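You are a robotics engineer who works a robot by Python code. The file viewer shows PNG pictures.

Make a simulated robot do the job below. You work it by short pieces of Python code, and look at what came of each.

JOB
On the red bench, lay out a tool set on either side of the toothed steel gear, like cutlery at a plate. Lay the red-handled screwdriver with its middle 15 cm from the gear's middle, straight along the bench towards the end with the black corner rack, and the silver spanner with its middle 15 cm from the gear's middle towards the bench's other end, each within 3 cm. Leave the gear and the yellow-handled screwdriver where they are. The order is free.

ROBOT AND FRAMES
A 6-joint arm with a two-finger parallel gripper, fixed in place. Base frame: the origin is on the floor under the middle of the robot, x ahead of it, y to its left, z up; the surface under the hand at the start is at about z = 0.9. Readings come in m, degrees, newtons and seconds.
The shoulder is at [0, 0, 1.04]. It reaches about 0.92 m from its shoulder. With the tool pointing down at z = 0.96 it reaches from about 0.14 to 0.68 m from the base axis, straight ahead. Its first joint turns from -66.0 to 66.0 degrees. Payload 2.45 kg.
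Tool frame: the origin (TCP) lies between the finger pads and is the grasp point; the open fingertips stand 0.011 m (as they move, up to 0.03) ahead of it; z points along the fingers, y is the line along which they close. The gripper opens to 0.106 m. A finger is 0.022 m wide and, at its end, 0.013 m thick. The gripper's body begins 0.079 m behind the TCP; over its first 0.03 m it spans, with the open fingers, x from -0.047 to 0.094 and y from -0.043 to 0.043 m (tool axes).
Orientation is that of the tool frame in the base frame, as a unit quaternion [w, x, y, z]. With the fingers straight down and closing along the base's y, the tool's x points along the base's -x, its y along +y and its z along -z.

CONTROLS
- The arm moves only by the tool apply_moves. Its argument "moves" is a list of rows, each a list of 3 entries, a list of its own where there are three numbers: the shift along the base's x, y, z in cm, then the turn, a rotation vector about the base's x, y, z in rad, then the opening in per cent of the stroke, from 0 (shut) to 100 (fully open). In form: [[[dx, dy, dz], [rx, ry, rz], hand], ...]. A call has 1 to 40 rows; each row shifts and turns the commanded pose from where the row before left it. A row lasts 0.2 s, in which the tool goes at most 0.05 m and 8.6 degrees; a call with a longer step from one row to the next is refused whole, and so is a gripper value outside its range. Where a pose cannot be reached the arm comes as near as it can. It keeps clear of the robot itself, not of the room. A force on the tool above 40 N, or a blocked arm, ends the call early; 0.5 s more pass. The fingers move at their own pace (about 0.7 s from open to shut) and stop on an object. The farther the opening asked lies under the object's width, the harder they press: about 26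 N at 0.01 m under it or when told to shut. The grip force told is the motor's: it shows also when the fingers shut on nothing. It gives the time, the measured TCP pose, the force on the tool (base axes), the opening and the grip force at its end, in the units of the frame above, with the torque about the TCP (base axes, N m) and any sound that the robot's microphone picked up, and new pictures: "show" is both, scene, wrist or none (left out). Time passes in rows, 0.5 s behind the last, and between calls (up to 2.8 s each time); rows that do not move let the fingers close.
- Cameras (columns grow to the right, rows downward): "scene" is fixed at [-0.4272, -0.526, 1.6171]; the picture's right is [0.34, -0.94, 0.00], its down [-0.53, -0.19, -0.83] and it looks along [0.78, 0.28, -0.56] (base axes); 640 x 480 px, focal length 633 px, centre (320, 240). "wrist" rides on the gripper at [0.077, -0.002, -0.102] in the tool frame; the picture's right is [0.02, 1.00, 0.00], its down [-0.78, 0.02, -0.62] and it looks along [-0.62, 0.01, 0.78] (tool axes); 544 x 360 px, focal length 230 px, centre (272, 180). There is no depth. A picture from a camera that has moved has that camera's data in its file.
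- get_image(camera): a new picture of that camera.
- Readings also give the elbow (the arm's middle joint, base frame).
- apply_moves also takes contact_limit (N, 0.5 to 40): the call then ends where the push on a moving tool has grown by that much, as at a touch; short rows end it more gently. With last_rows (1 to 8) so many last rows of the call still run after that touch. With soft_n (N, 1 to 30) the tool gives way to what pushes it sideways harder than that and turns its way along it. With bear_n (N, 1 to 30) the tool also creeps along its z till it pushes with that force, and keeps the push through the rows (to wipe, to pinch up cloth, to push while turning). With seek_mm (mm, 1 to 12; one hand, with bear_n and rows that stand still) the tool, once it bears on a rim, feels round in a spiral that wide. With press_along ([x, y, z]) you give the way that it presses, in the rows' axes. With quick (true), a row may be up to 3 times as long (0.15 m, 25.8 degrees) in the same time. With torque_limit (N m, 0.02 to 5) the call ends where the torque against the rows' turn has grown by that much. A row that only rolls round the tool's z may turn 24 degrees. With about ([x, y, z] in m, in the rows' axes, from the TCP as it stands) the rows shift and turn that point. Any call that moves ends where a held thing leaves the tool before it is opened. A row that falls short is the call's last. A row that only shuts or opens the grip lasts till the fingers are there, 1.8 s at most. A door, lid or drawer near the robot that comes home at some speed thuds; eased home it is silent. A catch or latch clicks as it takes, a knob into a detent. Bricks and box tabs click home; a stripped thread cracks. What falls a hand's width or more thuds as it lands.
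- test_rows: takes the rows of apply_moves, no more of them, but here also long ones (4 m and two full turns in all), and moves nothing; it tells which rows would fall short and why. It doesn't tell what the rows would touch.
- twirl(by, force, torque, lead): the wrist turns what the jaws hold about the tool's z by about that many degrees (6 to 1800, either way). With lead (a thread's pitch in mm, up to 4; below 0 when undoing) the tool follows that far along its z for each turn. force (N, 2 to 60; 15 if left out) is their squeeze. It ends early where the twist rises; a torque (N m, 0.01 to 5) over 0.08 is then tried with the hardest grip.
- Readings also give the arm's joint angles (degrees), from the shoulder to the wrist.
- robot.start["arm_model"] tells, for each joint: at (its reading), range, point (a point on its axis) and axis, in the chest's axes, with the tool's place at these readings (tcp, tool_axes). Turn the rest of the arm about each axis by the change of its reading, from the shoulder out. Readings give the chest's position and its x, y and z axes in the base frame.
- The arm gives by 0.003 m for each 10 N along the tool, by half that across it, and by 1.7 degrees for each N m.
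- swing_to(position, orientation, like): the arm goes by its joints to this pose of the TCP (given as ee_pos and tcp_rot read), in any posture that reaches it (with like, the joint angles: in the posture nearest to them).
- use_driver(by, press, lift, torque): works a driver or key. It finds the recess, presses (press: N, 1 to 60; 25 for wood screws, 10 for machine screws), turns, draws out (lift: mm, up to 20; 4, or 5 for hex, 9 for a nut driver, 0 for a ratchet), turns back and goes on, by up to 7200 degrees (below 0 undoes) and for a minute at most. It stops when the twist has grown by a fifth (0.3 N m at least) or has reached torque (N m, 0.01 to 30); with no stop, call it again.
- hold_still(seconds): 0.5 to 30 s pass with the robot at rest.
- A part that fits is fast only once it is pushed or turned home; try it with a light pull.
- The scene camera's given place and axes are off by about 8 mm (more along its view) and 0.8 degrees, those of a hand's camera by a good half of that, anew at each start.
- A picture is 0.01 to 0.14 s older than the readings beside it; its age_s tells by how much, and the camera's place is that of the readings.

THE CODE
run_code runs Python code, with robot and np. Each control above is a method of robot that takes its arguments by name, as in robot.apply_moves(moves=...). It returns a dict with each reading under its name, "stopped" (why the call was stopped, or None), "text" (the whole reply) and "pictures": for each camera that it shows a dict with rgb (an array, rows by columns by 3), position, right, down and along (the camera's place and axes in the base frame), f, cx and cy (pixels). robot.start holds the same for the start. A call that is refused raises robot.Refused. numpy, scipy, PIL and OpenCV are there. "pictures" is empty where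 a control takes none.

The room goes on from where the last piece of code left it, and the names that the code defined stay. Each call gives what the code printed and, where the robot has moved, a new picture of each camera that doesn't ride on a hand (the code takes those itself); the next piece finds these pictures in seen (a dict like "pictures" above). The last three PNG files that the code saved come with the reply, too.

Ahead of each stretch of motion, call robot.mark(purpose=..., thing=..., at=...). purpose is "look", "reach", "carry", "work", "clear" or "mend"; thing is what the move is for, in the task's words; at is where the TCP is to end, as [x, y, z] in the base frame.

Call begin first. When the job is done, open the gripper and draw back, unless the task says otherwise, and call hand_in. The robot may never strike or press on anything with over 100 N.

Request:
begin()

```text
The code runs in /workdir/runs/start0.
time: 0.0
ee_pos: [0.3207, -0.0782, 1.1965]
tcp_rot: [0.0, 0.0, 1.0, 0.0]
force: [0.3, 0.6, 1.0]
moment: [0.0, 0.0, -0.02]
finger_gap: 0.1059
gripper_force: 0.1
joint angles: [14.0, -8.7, 0.0, 74.9, 0.1, 89.9, -14.0]
elbow: [-0.0456, 0.0083, 1.3463]
chest position: [-0.0003, -0.0007, 1.0401]
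chest axes: [[1.0, 0.0, 0.0], [0.0, 1.0, 0.0], [0.0, 0.0, 1.0]]
at 0 s; pictures: scene
```

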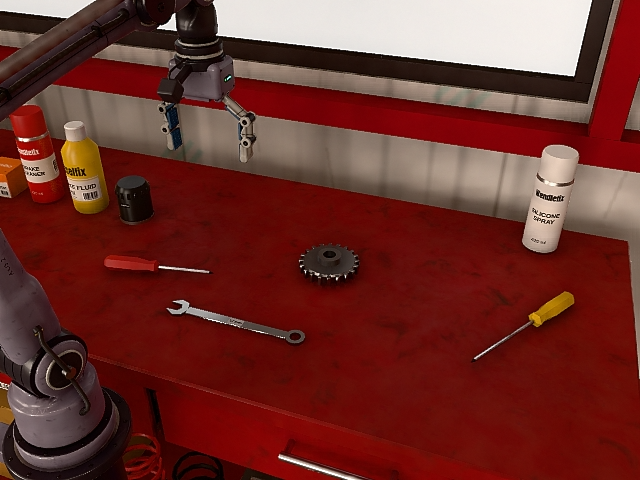

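```python
from PIL import Image
import json
print({k:v for k,v in robot.start.items() if k not in('pictures',)})
print(robot.start['pictures'].keys())
s=robot.get_image(camera='scene'); w=robot.get_image(camera='wrist')
print(s.keys())
S=s['pictures']['scene']; W=w['pictures']['wrist']
for P in (S,W): print({k:v for k,v in P.items() if k!='rgb'})
Image.fromarray(S['rgb']).resize((1920,1440),Image.LANCZOS).save('s0.png')
Image.fromarray(W['rgb']).resize((1632,1080),Image.LANCZOS).save('w0.png')
```

```text
{'stopped': None, 'text': 'time: 0.0\nee_pos: [0.3207, -0.0782, 1.1965]\ntcp_rot: [0.0, 0.0, 1.0, 0.0]\nforce: [0.3, 0.6, 1.0]\nmoment: [0.0, 0.0, -0.02]\nfinger_gap: 0.1059\ngripper_force: 0.1\njoint angles: [14.0, -8.7, 0.0, 74.9, 0.1, 89.9, -14.0]\nelbow: [-0.0456, 0.0083, 1.3463]\nchest position: [-0.0003, -0.0007, 1.0401]\nchest axes: [[1.0, 0.0, 0.0], [0.0, 1.0, 0.0], [0.0, 0.0, 1.0]]', 'time': 0.0, 'ee_pos': [0.3207, -0.0782, 1.1965], 'tcp_rot': [0.0, 0.0, 1.0, 0.0], 'force': [0.3, 0.6, 1.0], 'moment': [0.0, 0.0, -0.02], 'finger_gap': 0.1059, 'gripper_force': 0.1, 'joint angles': [14.0, -8.7, 0.0, 74.9, 0.1, 89.9, -14.0], 'elbow': [-0.0456, 0.0083, 1.3463], 'chest position': [-0.0003, -0.0007, 1.0401], 'chest axes': [[1.0, 0.0, 0.0], [0.0, 1.0, 0.0], [0.0, 0.0, 1.0]], 'arm_model': {'at': [14.01, -8.71, 0.0, 74.89, 0.07, 89.93, -14.04], 'range': [[-64.0, 64.0], [-52.0, 84.0], [0.0, 0.0], [28.0, 167.0], [-164.0, 164.0], [-115.0, 115.0], [-172.0, 172.0]], 'point': [[0.0, 0.0, -0.115], [0.0, 0.0, 0.0], [-0.0138, 0.0034, 0.0925], [-0.0459, 0.0114, 0.3084], [0.2239, -0.0559, 0.3835], [0.3209, -0.0801, 0.3835], [0.321, -0.08, 0.3195]], 'axis': [[0.0, 0.0, -1.0], [0.0, 0.0, 0.0], [0.0, 0.0, 0.0], [0.0, 0.0, 0.0], [0.9703, -0.2421, 0.0], [0.2421, 0.9702, 0.0012], [0.0014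, 0.0009, -1.0]], 'slides': [False, False, False, False, False, False, False], 'tcp': [0.3213, -0.0799, 0.1575], 'tool_axes': [[-1.0, -0.0005, -0.0014], [-0.0005, 1.0, 0.0009], [0.0014, 0.0009, -1.0]]}}
dict_keys(['scene', 'wrist'])
dict_keys(['stopped', 'text', 'taken', 'pictures'])
{'position': array([-0.4272, -0.526 ,  1.6171]), 'right': array([ 0.3423, -0.9396,  0.    ]), 'down': array([-0.5305, -0.1932, -0.8254]), 'along': array([ 0.7755,  0.2825, -0.5646]), 'f': 632.8, 'cx': 320.0, 'cy': 240.0, 'age_s': 0.1}
{'position': array([ 0.2433, -0.0818,  1.2988]), 'right': array([-0.0218,  0.9998,  0.002 ]), 'down': array([0.7819, 0.0158, 0.6232]), 'along': array([ 0.623 ,  0.0152, -0.7821]), 'f': 230.4, 'cx': 272.0, 'cy': 180.0, 'age_s': 0.082}
at 0 s; pictures: s0.png, w0.png
```

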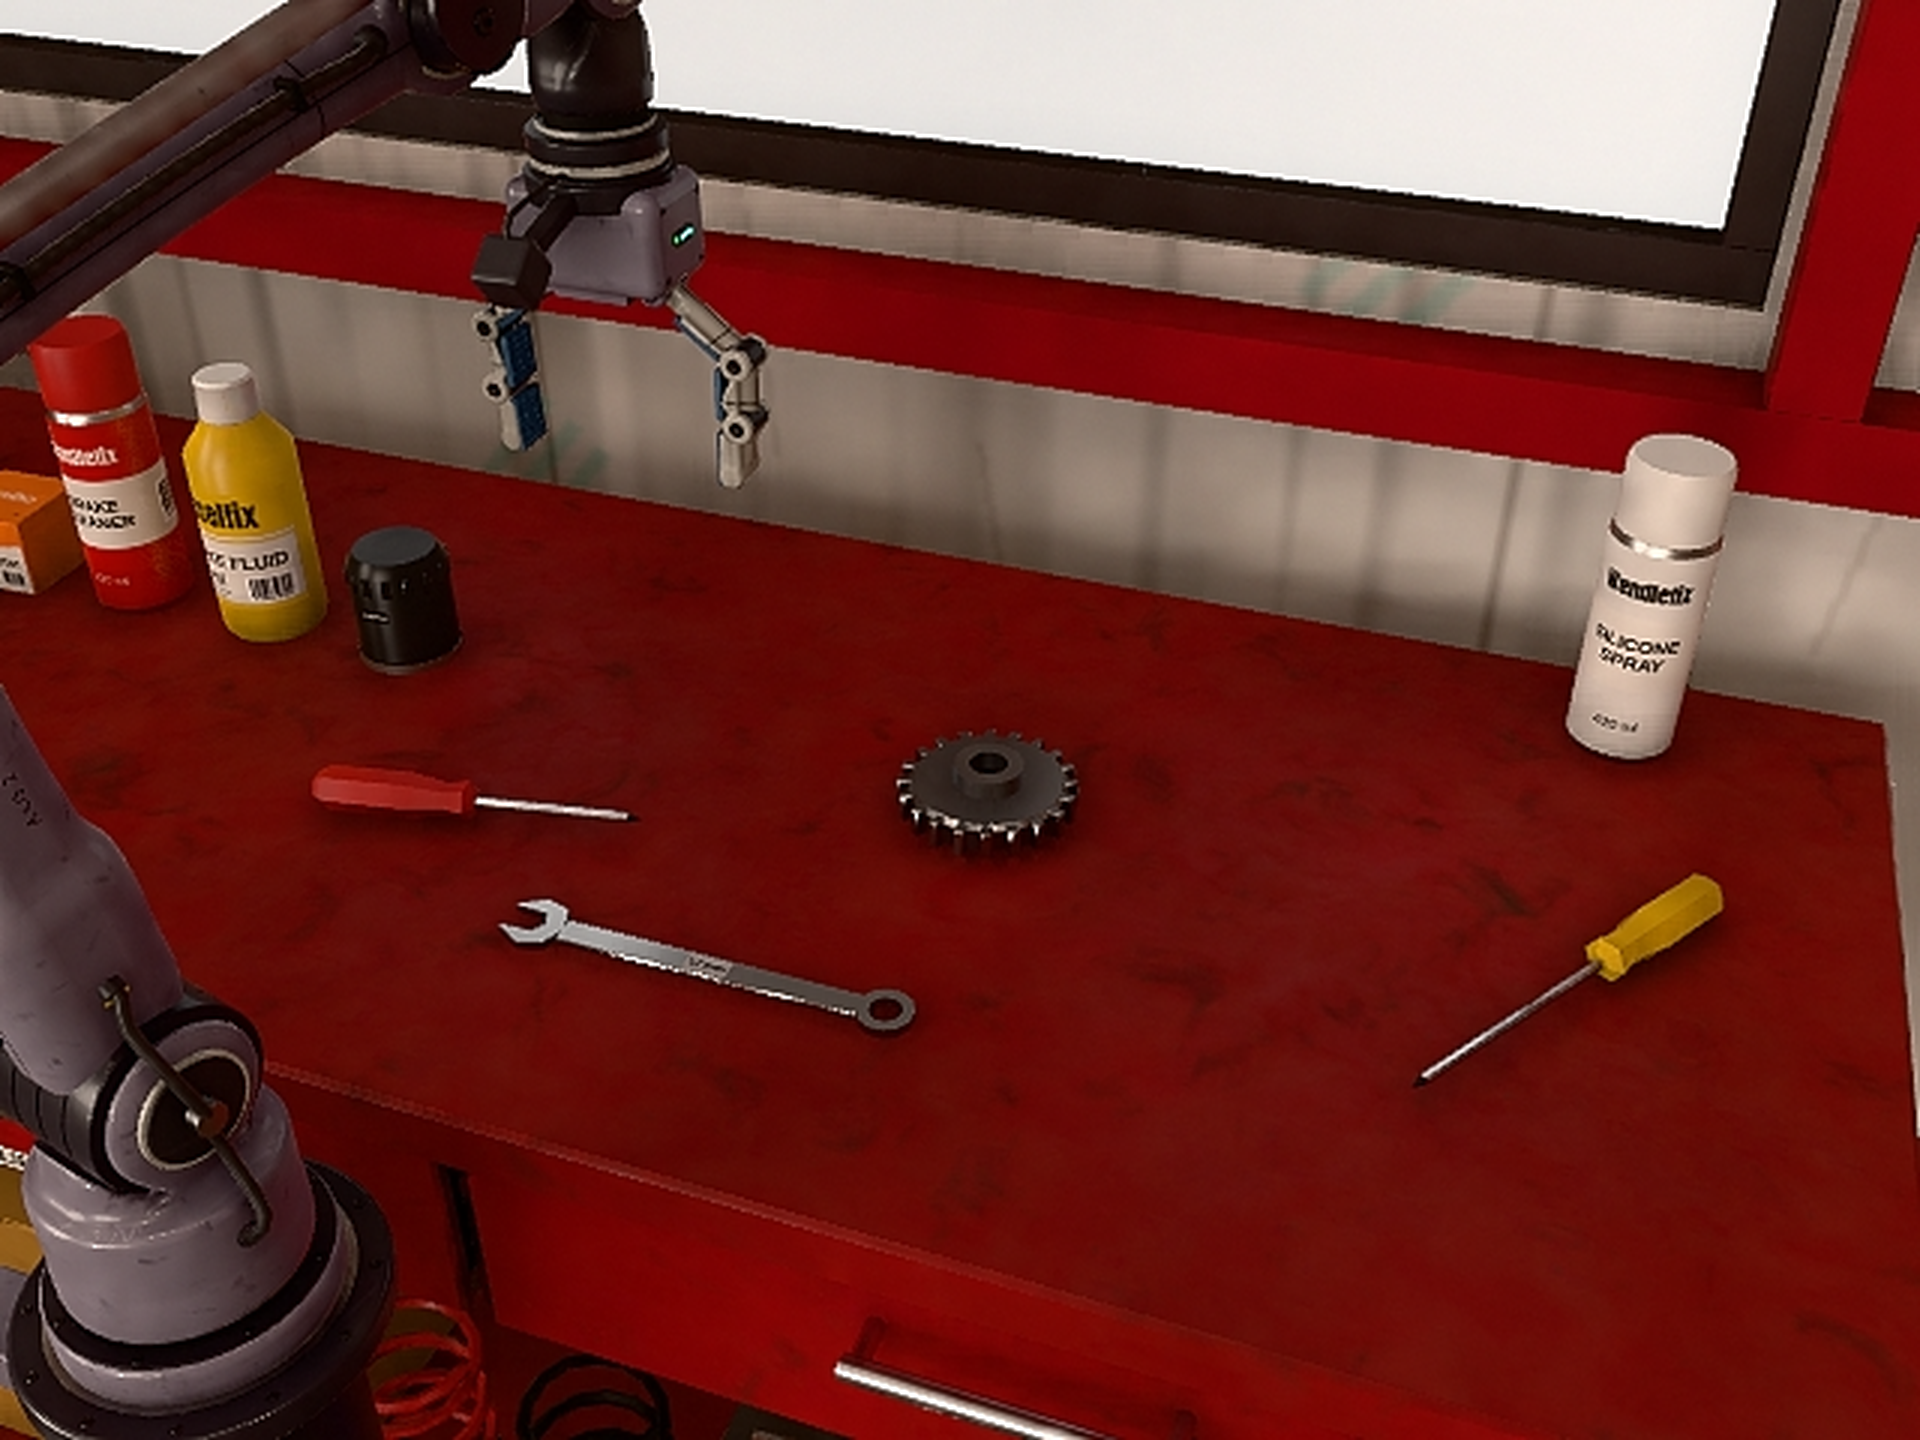

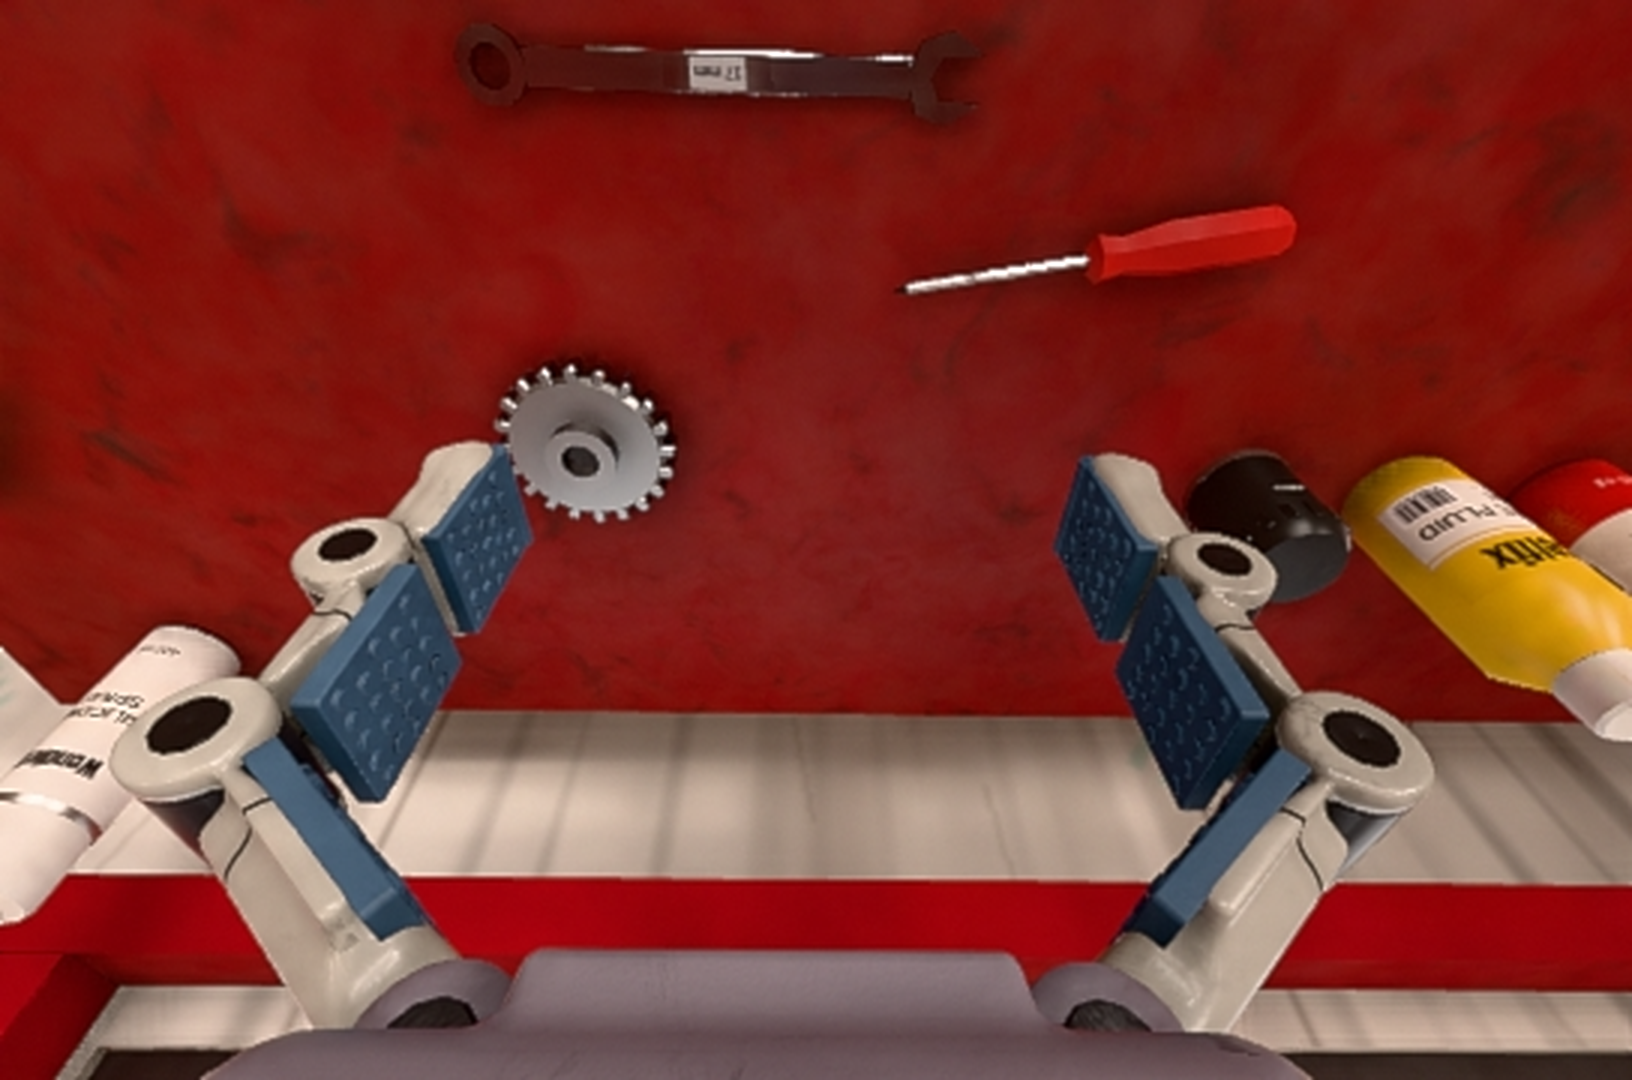

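```python
def ray(P,u,v):
    d=P['along']+P['right']*(u-P['cx'])/P['f']+P['down']*(v-P['cy'])/P['f']
    return np.array(P['position']),d/np.linalg.norm(d)
def onz(P,u,v,z=0.9):
    o,d=ray(P,u,v); return o+d*(z-o[2])/d[2]
def proj(P,X):
    d=np.array(X)-P['position']; a=d@P['along']
    return np.array([P['cx']+P['f']*(d@P['right'])/a,P['cy']+P['f']*(d@P['down'])/a])
def tri(obs):
    A=np.zeros((3,3));b=np.zeros(3);rs=[]
    for P,u,v in obs:
        o,d=ray(P,u,v);M=np.eye(3)-np.outer(d,d);A+=M;b+=M@o;rs.append((M,o))
    X=np.linalg.solve(A,b);return X,[np.linalg.norm(M@(X-o)) for M,o in rs]
np.set_printoptions(precision=4,suppress=True)
pts={'gearhole':((988,763),(580,461)),'sd_tip':((638,818),(895,291)),'sd_neck':((474,801),(1088,262)),'sd_end':((312,785),(1296,226)),
'ring':((885,1009),(489,64)),'label':((707,966),(717,73)),'jaw1':((519,903),(978,105)),'jaw2':((499,926),(981,54))}
for k,(a,b) in pts.items():
    a=np.array(a)/3;b=np.array(b)/3
    print(k,tri([(S,*a),(W,*b)]),onz(S,*a),onz(W,*b))
print('back edge S',[onz(S,u/3,v/3) for u,v in[(330,443),(1000,563),(1500,652),(1883,722)]])
print('back edge W',[onz(W,u/3,v/3) for u,v in[(440,711),(800,714),(1130,717),(1560,723)]])
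print('front edge',[onz(S,u/3,v/3) for u,v in[(270,1066),(700,1187),(1100,1300)]])
print('right edge',[onz(S,u/3,v/3) for u,v in[(1883,722),(1917,1130)]])
print('yellow',onz(S,1415/3,1087/3),onz(S,1712/3,890/3,0.912))
print('filter',onz(S,410/3,650/3))
def crop(P,box,k,name):
    im=Image.fromarray(P['rgb']).crop(box); im.resize((im.width*k,im.height*k),Image.BICUBIC).save(name)
crop(S,(90,230,380,360),6,'c1.png'); crop(W,(140,0,450,190),6,'c2.png')
```

```text
gearhole (array([ 0.4699, -0.2189,  0.9382]), [np.float64(0.0018703147250136983), np.float64(0.0018703147250136646)]) [ 0.5176 -0.2011  0.9   ] [ 0.496 -0.235  0.9  ]
sd_tip (array([ 0.3689, -0.0321,  0.9189]), [np.float64(0.0037399518143449387), np.float64(0.0037399518143450402)]) [ 0.3877 -0.0159  0.9   ] [ 0.3776 -0.0327  0.9   ]
sd_neck (array([0.3529, 0.0721, 0.9148]), [np.float64(0.0045598727487889765), np.float64(0.004559872748788967)]) [0.3681 0.0895 0.9   ] [0.3592 0.0737 0.9   ]
sd_end (array([0.3343, 0.1786, 0.9116]), [np.float64(0.004203191288418318), np.float64(0.004203191288418266)]) [0.3475 0.1956 0.9   ] [0.338  0.1815 0.9   ]
ring (array([ 0.2723, -0.2301,  0.9104]), [np.float64(0.002175327880145235), np.float64(0.0021753278801451984)]) [ 0.2805 -0.2245  0.9   ] [ 0.2745 -0.236   0.9   ]
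label (array([ 0.2731, -0.1243,  0.9081]), [np.float64(0.003186574254695876), np.float64(0.0031865742546958718)]) [ 0.2788 -0.1174  0.9   ] [ 0.2757 -0.1278  0.9   ]
jaw1 (array([0.2833, 0.0009, 0.9087]), [np.float64(0.0035323652354727225), np.float64(0.0035323652354725906)]) [0.2907 0.0107 0.9   ] [ 0.286  -0.0004  0.9   ]
jaw2 (array([0.2627, 0.0002, 0.9081]), [np.float64(0.004820594160728244), np.float64(0.004820594160728129)]) [0.2687 0.0108 0.9   ] [ 0.2655 -0.0024  0.9   ]
back edge S [array([0.7664, 0.479 , 0.9   ]), array([ 0.767 , -0.1234,  0.9   ]), array([ 0.7682, -0.4963,  0.9   ]), array([ 0.7666, -0.7473,  0.9   ])]
back edge W [array([ 0.7685, -0.4145,  0.9   ]), array([ 0.7665, -0.0843,  0.9   ]), array([0.7651, 0.2219, 0.9   ]), array([0.7664, 0.6287, 0.9   ])]
front edge [array([0.1288, 0.0645, 0.9   ]), array([ 0.1315, -0.1863,  0.9   ]), array([ 0.1335, -0.3906,  0.9   ])]
right edge [array([ 0.7666, -0.7473,  0.9   ]), array([ 0.3774, -0.7508,  0.9   ])]
yellow [ 0.3204 -0.5062  0.9   ] [ 0.5264 -0.6442  0.912 ]
filter [0.507  0.2283 0.9   ]
at 0 s; pictures: c1.png, c2.png
```

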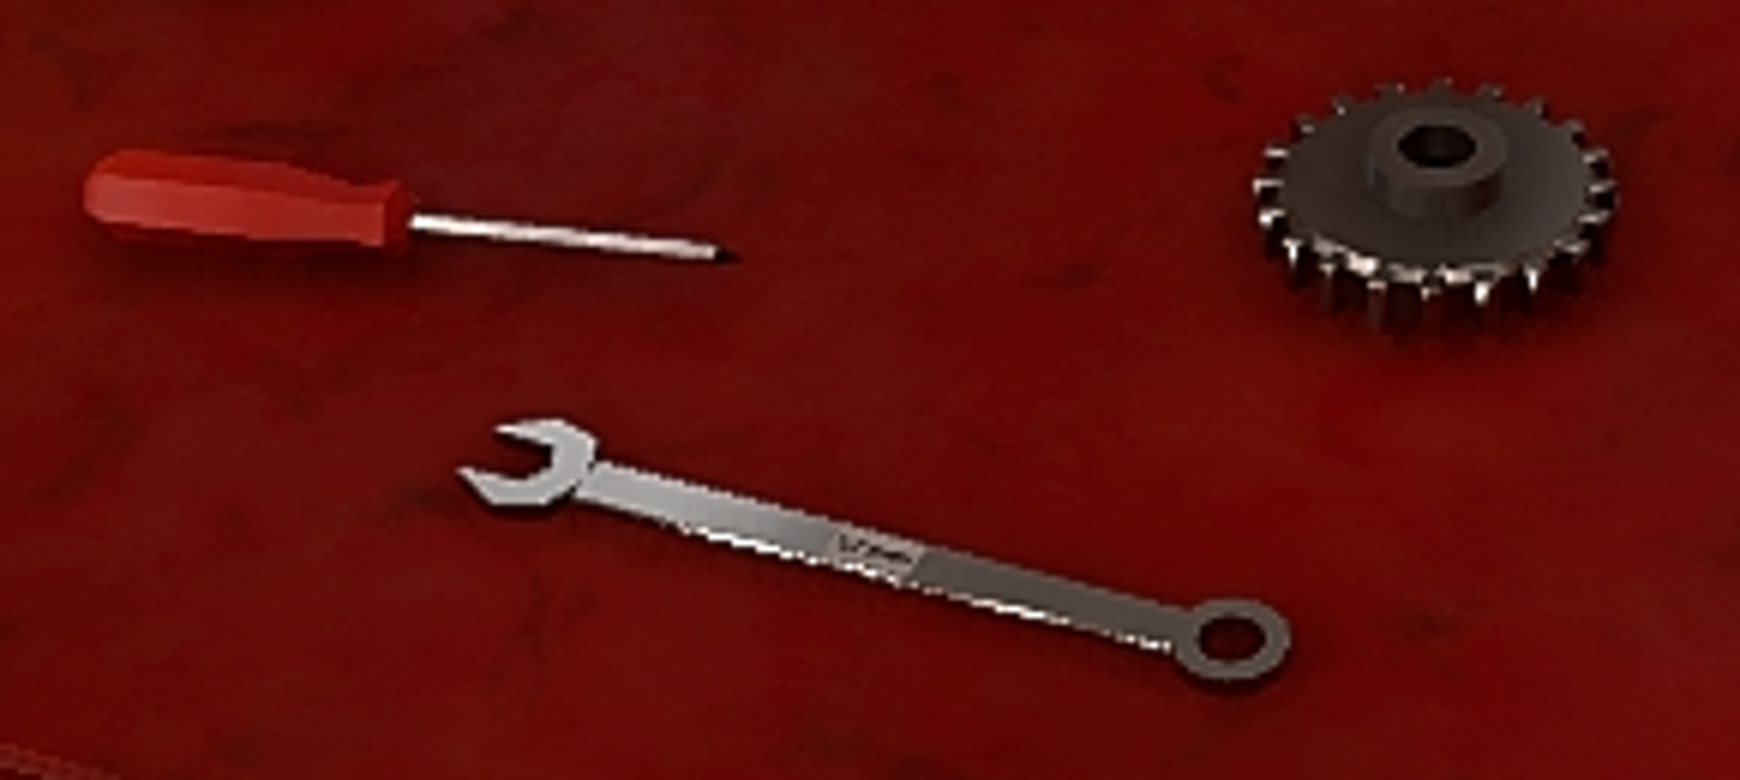

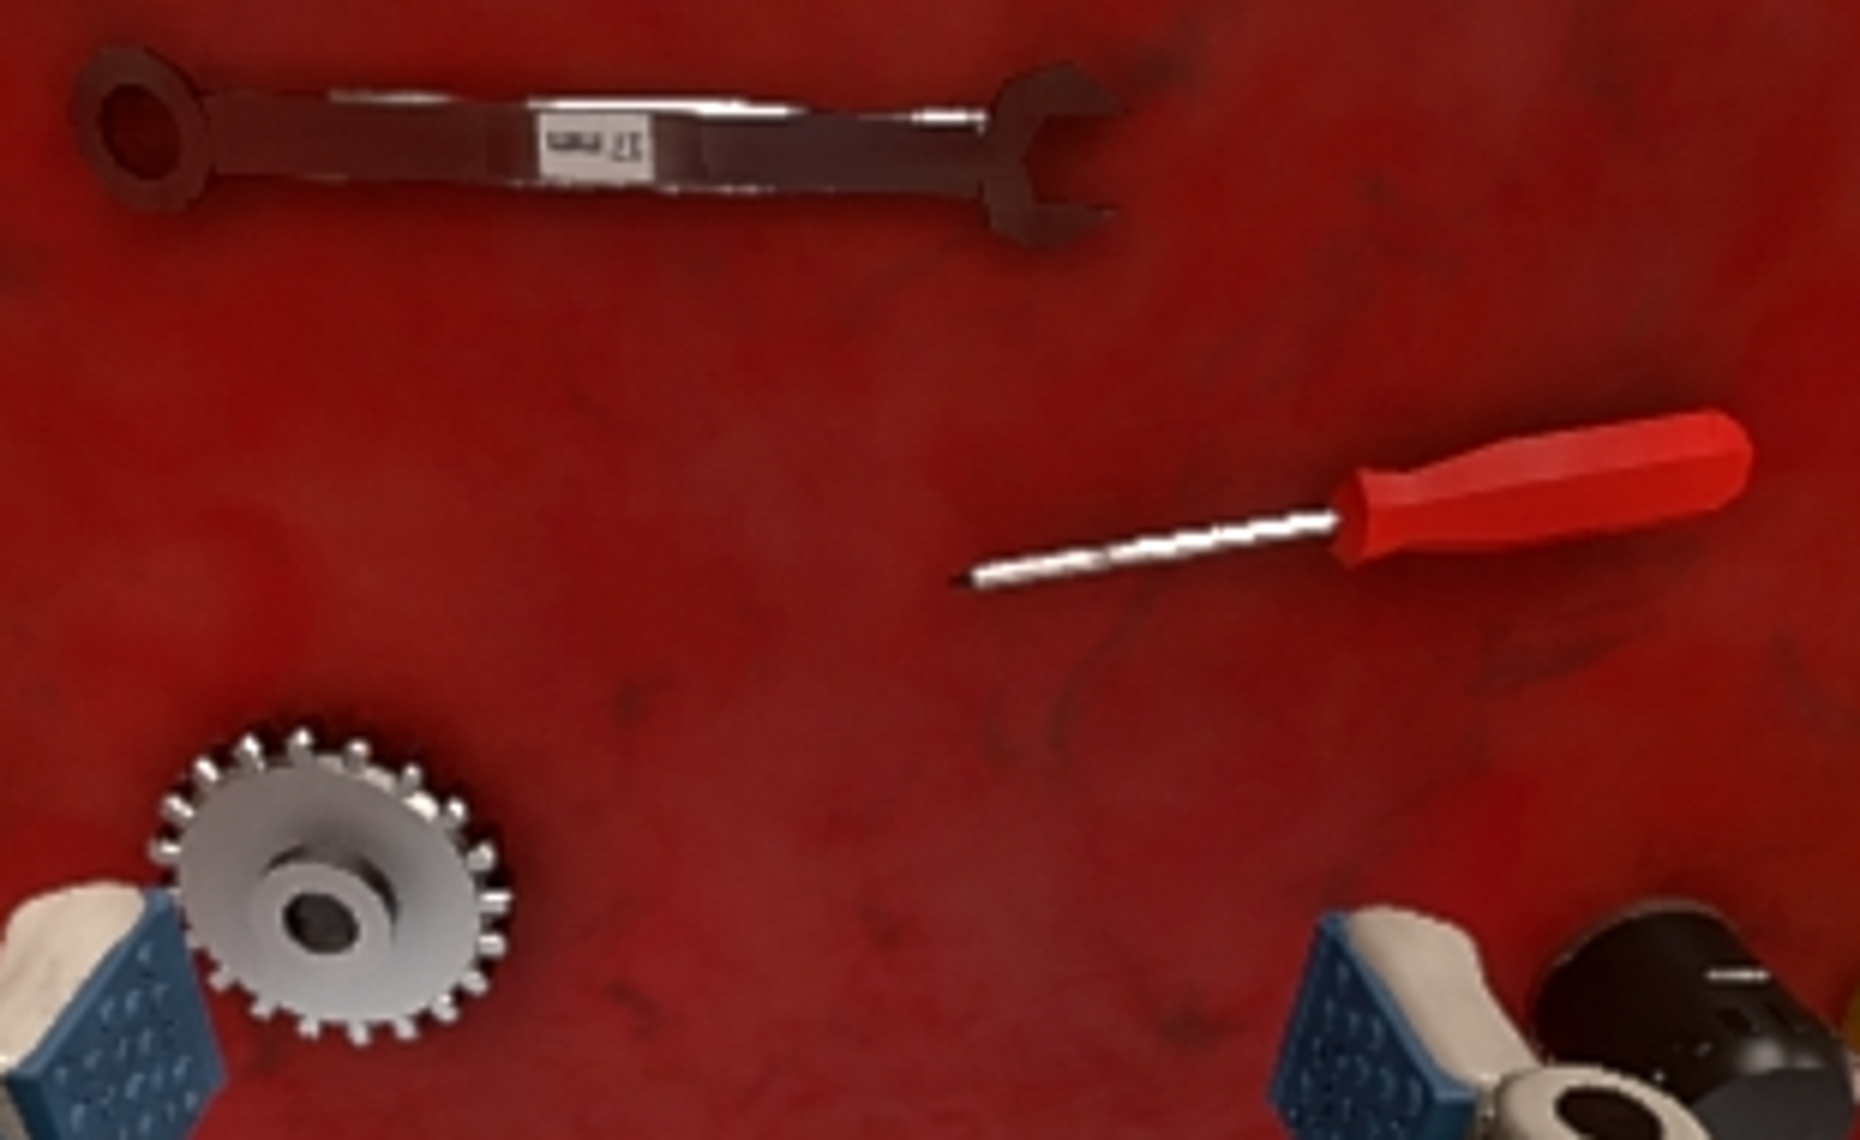

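```python
from scipy.spatial.transform import Rotation as Rot
cmd={'p':np.array(robot.start['ee_pos']),'yaw':0.0,'g':100.0}
def rows_from(states):
    p,y=cmd['p'].copy(),cmd['yaw'];rows=[]
    for q,yy,g in states:
        rows.append([[float(a) for a in (np.array(q)-p)*100],[0,0,float(np.radians(yy-y))],float(g)]);p,y=np.array(q),yy
    return rows
def yaw_of(r):
    w_,x,y,z=r['tcp_rot'];M=Rot.from_quat([x,y,z,w_]).as_matrix();return np.degrees(np.arctan2(-M[1,0],-M[0,0])),M[:,2]
def run(states,**kw):
    r=robot.apply_moves(moves=rows_from(states),**kw)
    cmd.update(p=np.array(states[-1][0],float),yaw=states[-1][1],g=states[-1][2])
    if r['stopped']: cmd.update(p=np.array(r['ee_pos']))
    print(r['text']);print('stopped',r['stopped'],'yaw',yaw_of(r));return r
def save(P,name,k=3):
    im=Image.fromarray(P['rgb']);im.resize((im.width*k,im.height*k),Image.LANCZOS).save(name)
p0=cmd['p'].copy(); p1=np.array([0.274,-0.125,0.99]); N=12
path=[]
for i in range(1,N+1):
    t=i/N; q=p0+(p1-p0)*t; q[2]=p0[2]+(p1[2]-p0[2])*t**2
    path.append((q,90*t,100-58*t))
print(robot.test_rows(moves=rows_from(path+[(np.array([0.274,-0.125,0.93]),90,42),(np.array([0.274,-0.125,1.0]),90,42),(np.array([0.472,-0.37,1.0]),0,42),(np.array([0.472,-0.37,0.93]),0,42)]))['text'])
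robot.mark(purpose='reach',thing='silver spanner',at=[0.274,-0.125,0.93])
r=run(path[:5],show='wrist');W1=r['pictures']['wrist'];save(W1,'w1.png')
```

```text
every row is in reach
time: 1.5
ee_pos: [0.302, -0.0992, 1.1623]
tcp_rot: [0.003, -0.321, 0.947, 0.003]
force: [0.0, 0.3, 0.2]
moment: [0.0, 0.03, 0.01]
finger_gap: 0.0797
gripper_force: 0.1
joint angles: [18.5, -12.5, 0.0, 81.5, 0.4, 90.0, -56.0]
elbow: [-0.0656, 0.0242, 1.3467]
joints allow a turn about the tool's z of: [220.0, -110.0]
chest position: [-0.0003, -0.0007, 1.0401]
chest axes: [[1.0, 0.0, 0.0], [0.0, 1.0, 0.0], [0.0, 0.0, 1.0]]
stopped None yaw (np.float64(37.448917246363585), array([ 0.0038,  0.0076, -1.    ]))
at 2 s; pictures: scene, w1.png
```

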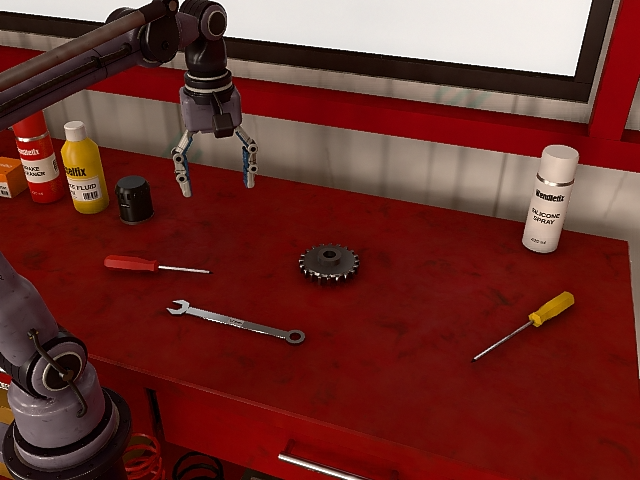

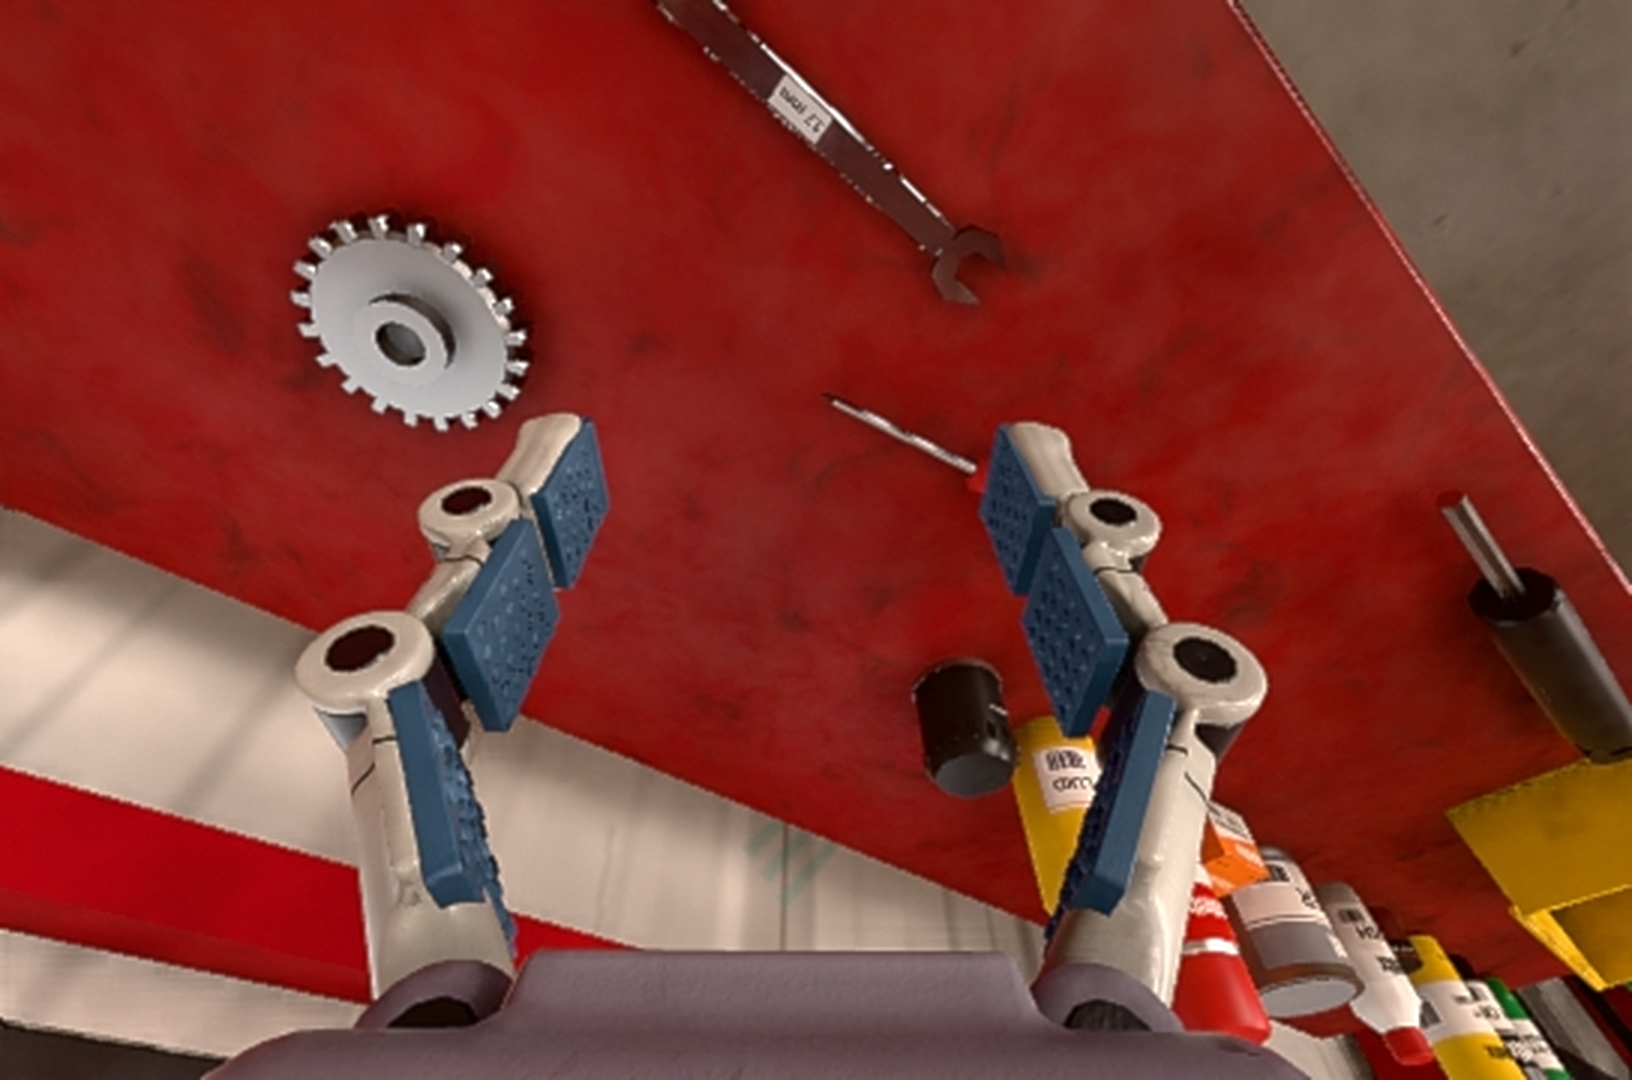

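```python
im=Image.fromarray((255*(W1['rgb']/255.)**0.7).astype(np.uint8)).crop((380,240,544,360)).rotate(180);im.resize((im.width*9,im.height*9),Image.BICUBIC).save('c1.png')
for u,v in [(1530,985),(1570,975),(1460,965),(1390,920),(1340,900),(1280,865),(1420,945),(1480,985)]: print((u,v),onz(W1,u/3,v/3))
print('scene corners',onz(S,640,480),onz(S,640,378),onz(S,540,480))
print('gear',tri([(W,580/3,461/3),(W1,401/3,344/3),(S,988/3,763/3)]),tri([(W,580/3,461/3),(W1,401/3,344/3)]))
print('label',tri([(W,717/3,73/3),(W1,801/3,110/3)]),onz(W1,801/3,110/3,0.906),onz(W,717/3,73/3,0.906))
print('tip',tri([(W,895/3,291/3),(W1,822/3,394/3)]))
im=Image.fromarray((255*(S['rgb']/255.)**0.7).astype(np.uint8)).crop((440,100,640,480));im.resize((im.width*3,im.height*3),Image.BICUBIC).save('c2.png')
```

```text
(1530, 985) [0.472  1.3262 0.9   ]
(1570, 975) [0.4238 1.328  0.9   ]
(1460, 965) [0.5035 1.1702 0.9   ]
(1390, 920) [0.4984 0.9516 0.9   ]
(1340, 900) [0.5101 0.8499 0.9   ]
(1280, 865) [0.5099 0.7142 0.9   ]
(1420, 945) [0.5082 1.0586 0.9   ]
(1480, 985) [0.5159 1.2704 0.9   ]
scene corners [ 0.1835 -0.7433  0.9   ] [ 0.3749 -0.7521  0.9   ] [ 0.1393 -0.622   0.9   ]
gear (array([ 0.472 , -0.2191,  0.9383]), [np.float64(0.0011858330032163613), np.float64(0.0032049942499093316), np.float64(0.0033470409304548025)]) (array([ 0.4658, -0.2166,  0.9501]), [np.float64(0.0014375309661303335), np.float64(0.0014375309661300948)])
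label (array([ 0.2761, -0.1257,  0.9204]), [np.float64(0.002059084712545432), np.float64(0.002059084712545383)]) [ 0.2797 -0.125   0.906 ] [ 0.2752 -0.1271  0.906 ]
tip (array([ 0.3729, -0.0357,  0.9205]), [np.float64(0.002209505453429666), np.float64(0.0022095054534299113)])
at 2 s; pictures: c1.png, c2.png
```

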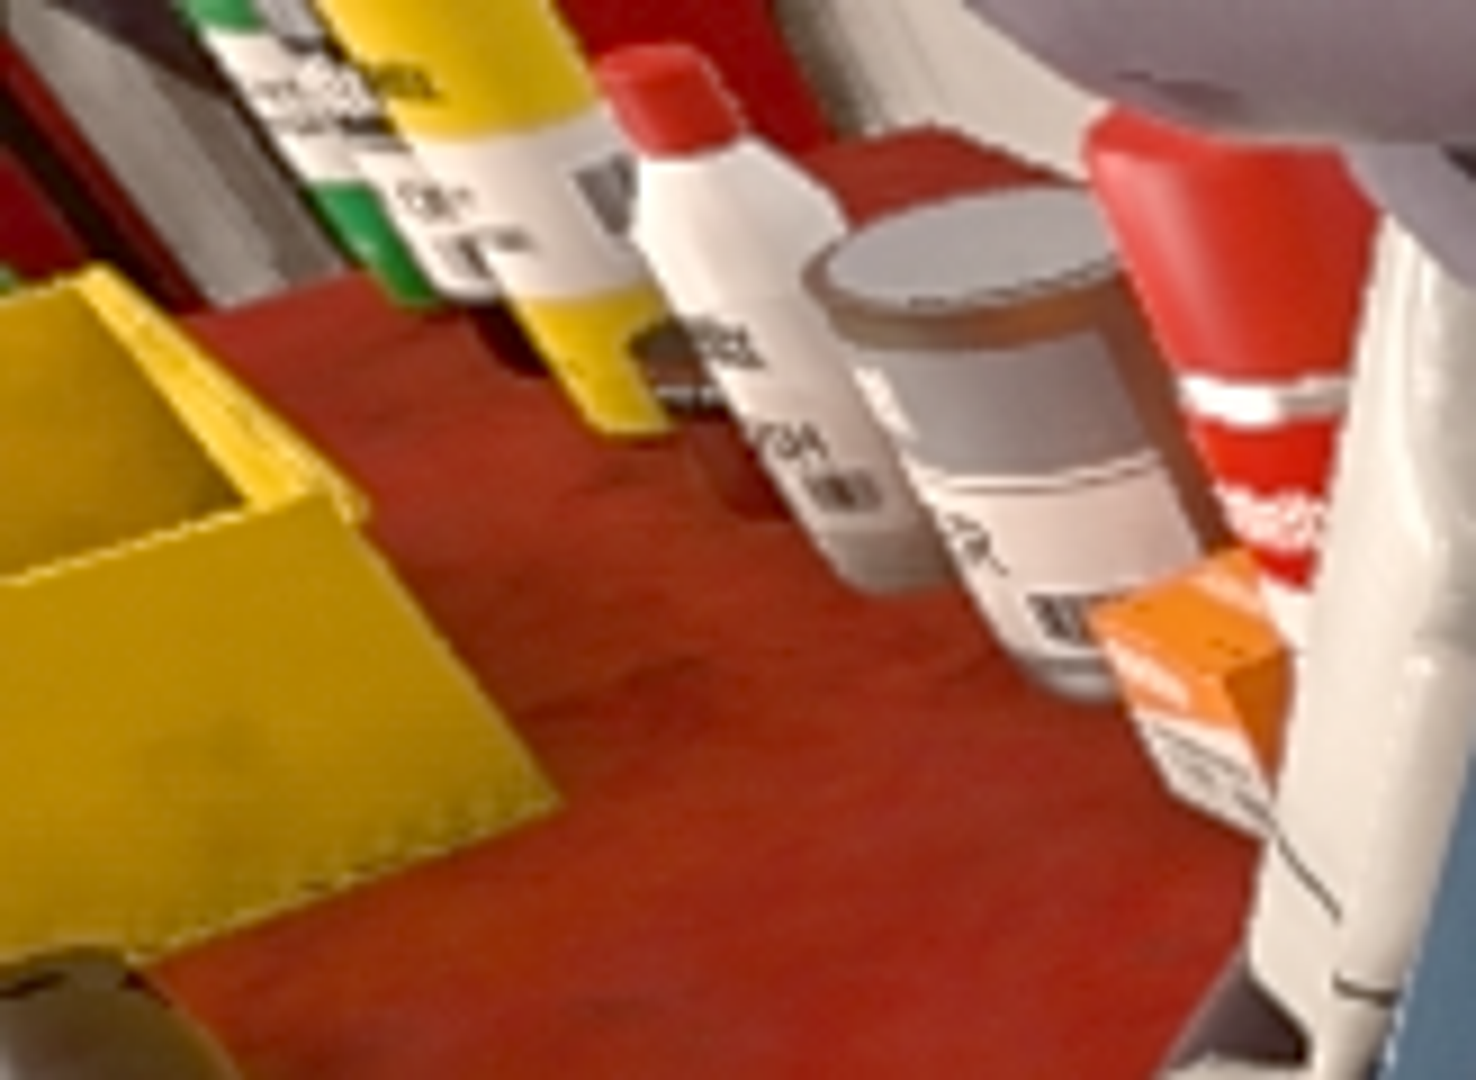

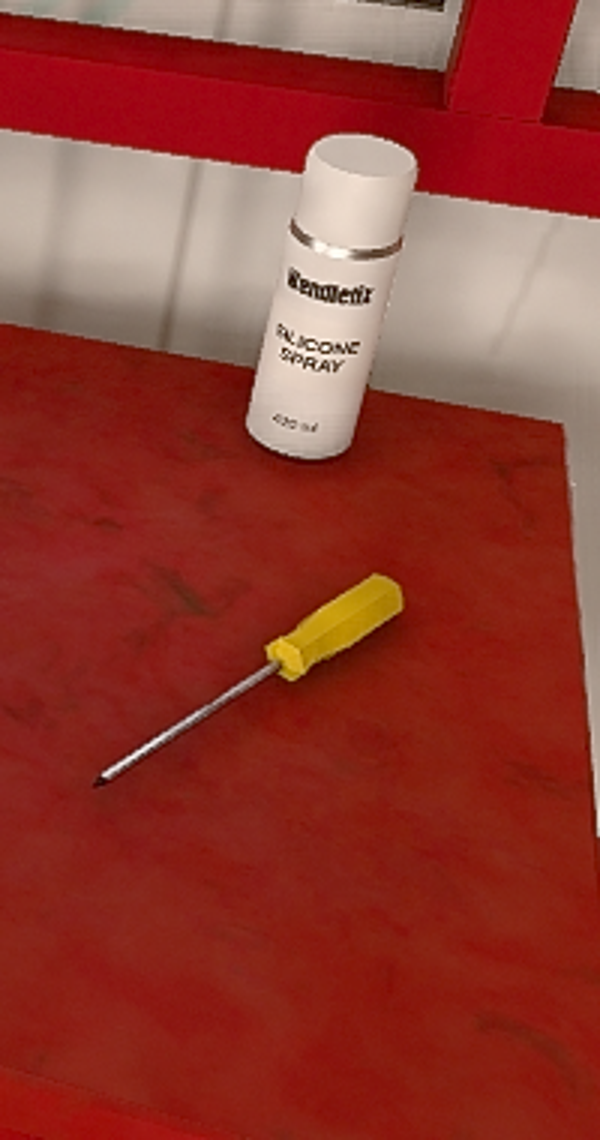

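```python
def ori(yaw,tilt=0): return Rot.from_euler('z',yaw,degrees=True)*Rot.from_euler('y',-tilt,degrees=True)
cmd['R']=ori(cmd['yaw'])
def rows_from(states):
    p,R=cmd['p'].copy(),cmd['R'];rows=[]
    for q,RR,g in states:
        rows.append([[float(a) for a in (np.array(q)-p)*100],[float(a) for a in (RR*R.inv()).as_rotvec()],float(g)]);p,R=np.array(q),RR
    return rows
def run(states,**kw):
    r=robot.apply_moves(moves=rows_from(states),**kw)
    cmd.update(p=np.array(states[-1][0],float),R=states[-1][1],g=states[-1][2])
    if r['stopped']: cmd.update(p=np.array(r['ee_pos']))
    print({k:r.get(k) for k in('time','ee_pos','force','moment','finger_gap','gripper_force','joint angles')})
    print([l for l in r['text'].split('\n') if l.split(':')[0] not in ('time','ee_pos','tcp_rot','force','moment','finger_gap','gripper_force','joint angles','elbow','chest position','chest axes')])
    print('stopped',r['stopped'],'yaw',yaw_of(r));return r
def seg(p0,R0,g0,p1,R1,g1,n):
    rv=(R1*R0.inv()).as_rotvec();p0=np.array(p0,float);p1=np.array(p1,float)
    return [(p0+(p1-p0)*i/n,Rot.from_rotvec(rv*i/n)*R0,g0+(g1-g0)*i/n) for i in range(1,n+1)]
pl=[0.29,-0.105,1.16]
st=seg(cmd['p'],cmd['R'],cmd['g'],pl,ori(82,42),cmd['g'],8)
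t=robot.test_rows(moves=rows_from(st))['text'];print(t)
if 'every row' in t:
    robot.mark(purpose='look',thing='black corner rack',at=pl)
    r=run(st,show='wrist');W2=r['pictures']['wrist']
    Image.fromarray(W2['rgb']).rotate(180).resize((1632,1080),Image.LANCZOS).save('w2.png')
```

```text
every row is in reach
{'time': 3.5, 'ee_pos': [0.2901, -0.106, 1.161], 'force': [0.9, 0.9, -0.5], 'moment': [0.02, 0.01, -0.01], 'finger_gap': 0.0797, 'gripper_force': 0.1, 'joint angles': [43.7, -2.8, 0.0, 94.8, 36.5, 113.2, -118.2]}
["joints allow a turn about the tool's z of: [290.0, -50.0]"]
stopped None yaw (np.float64(82.352116982014), array([ 0.0942,  0.6688, -0.7375]))
at 4 s; pictures: scene, w2.png
```

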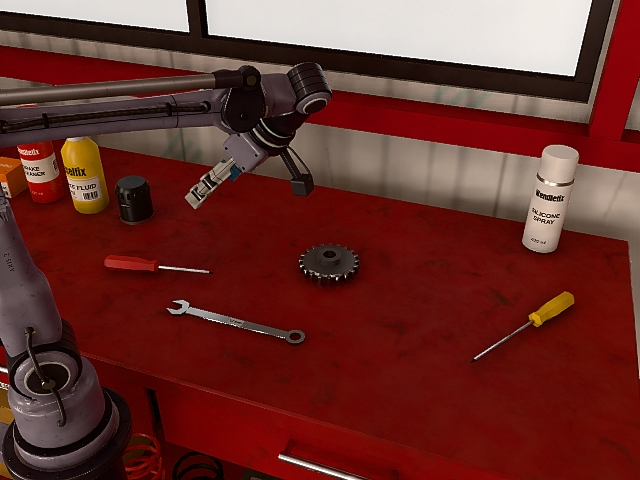

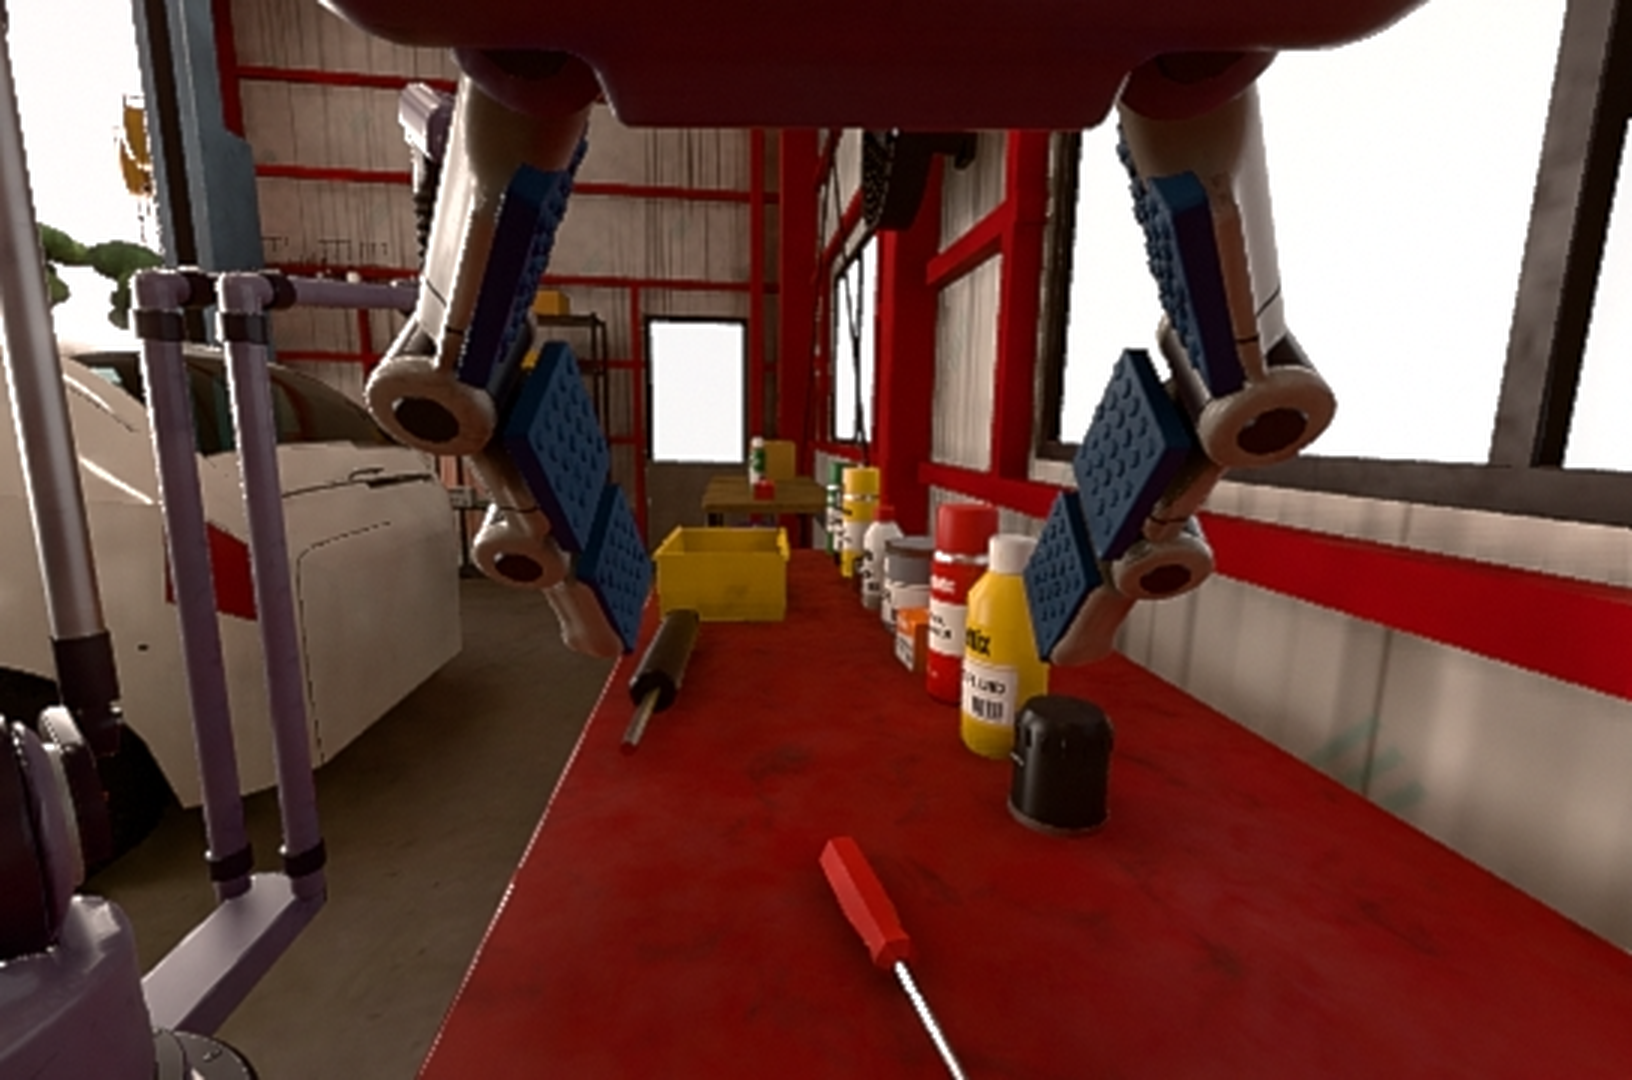

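```python
ims=[robot.get_image(camera='wrist')['pictures']['wrist']['rgb'].astype(float) for _ in range(4)]
m=np.mean(ims,0)
im=Image.fromarray((255*(m/255.)**0.6).astype(np.uint8)).rotate(180).crop((130,30,370,220));im.resize((im.width*7,im.height*7),Image.BICUBIC).save('c1.png')
im=Image.fromarray((255*(W['rgb']/255.)**0.6).astype(np.uint8)).rotate(180).crop((380,0,544,170));im.resize((im.width*6,im.height*6),Image.BICUBIC).save('c2.png')
print(W2['position'],W2['along'])
for pl2,yw,tl in [([0.33,0.0,1.16],-75,42),([0.34,0.08,1.16],-75,42),([0.34,0.08,1.15],-70,38),([0.33,-0.05,1.16],-60,38)]:
    n=22;y0,t0=82,42
    st=[(cmd['p']+(np.array(pl2)-cmd['p'])*i/n,ori(y0+(yw-y0)*i/n,t0+(tl-t0)*i/n),cmd['g']) for i in range(1,n+1)]
    print(pl2,yw,robot.test_rows(moves=rows_from(st))['text'])
```

```text
[ 0.2752 -0.2309  1.1846] [ 0.1218  0.9797 -0.1592]
[0.33, 0.0, 1.16] -75 every row is in reach
[0.34, 0.08, 1.16] -75 every row is in reach
[0.34, 0.08, 1.15] -70 every row is in reach
[0.33, -0.05, 1.16] -60 every row is in reach
at 4 s; pictures: scene, c1.png, c2.png
```

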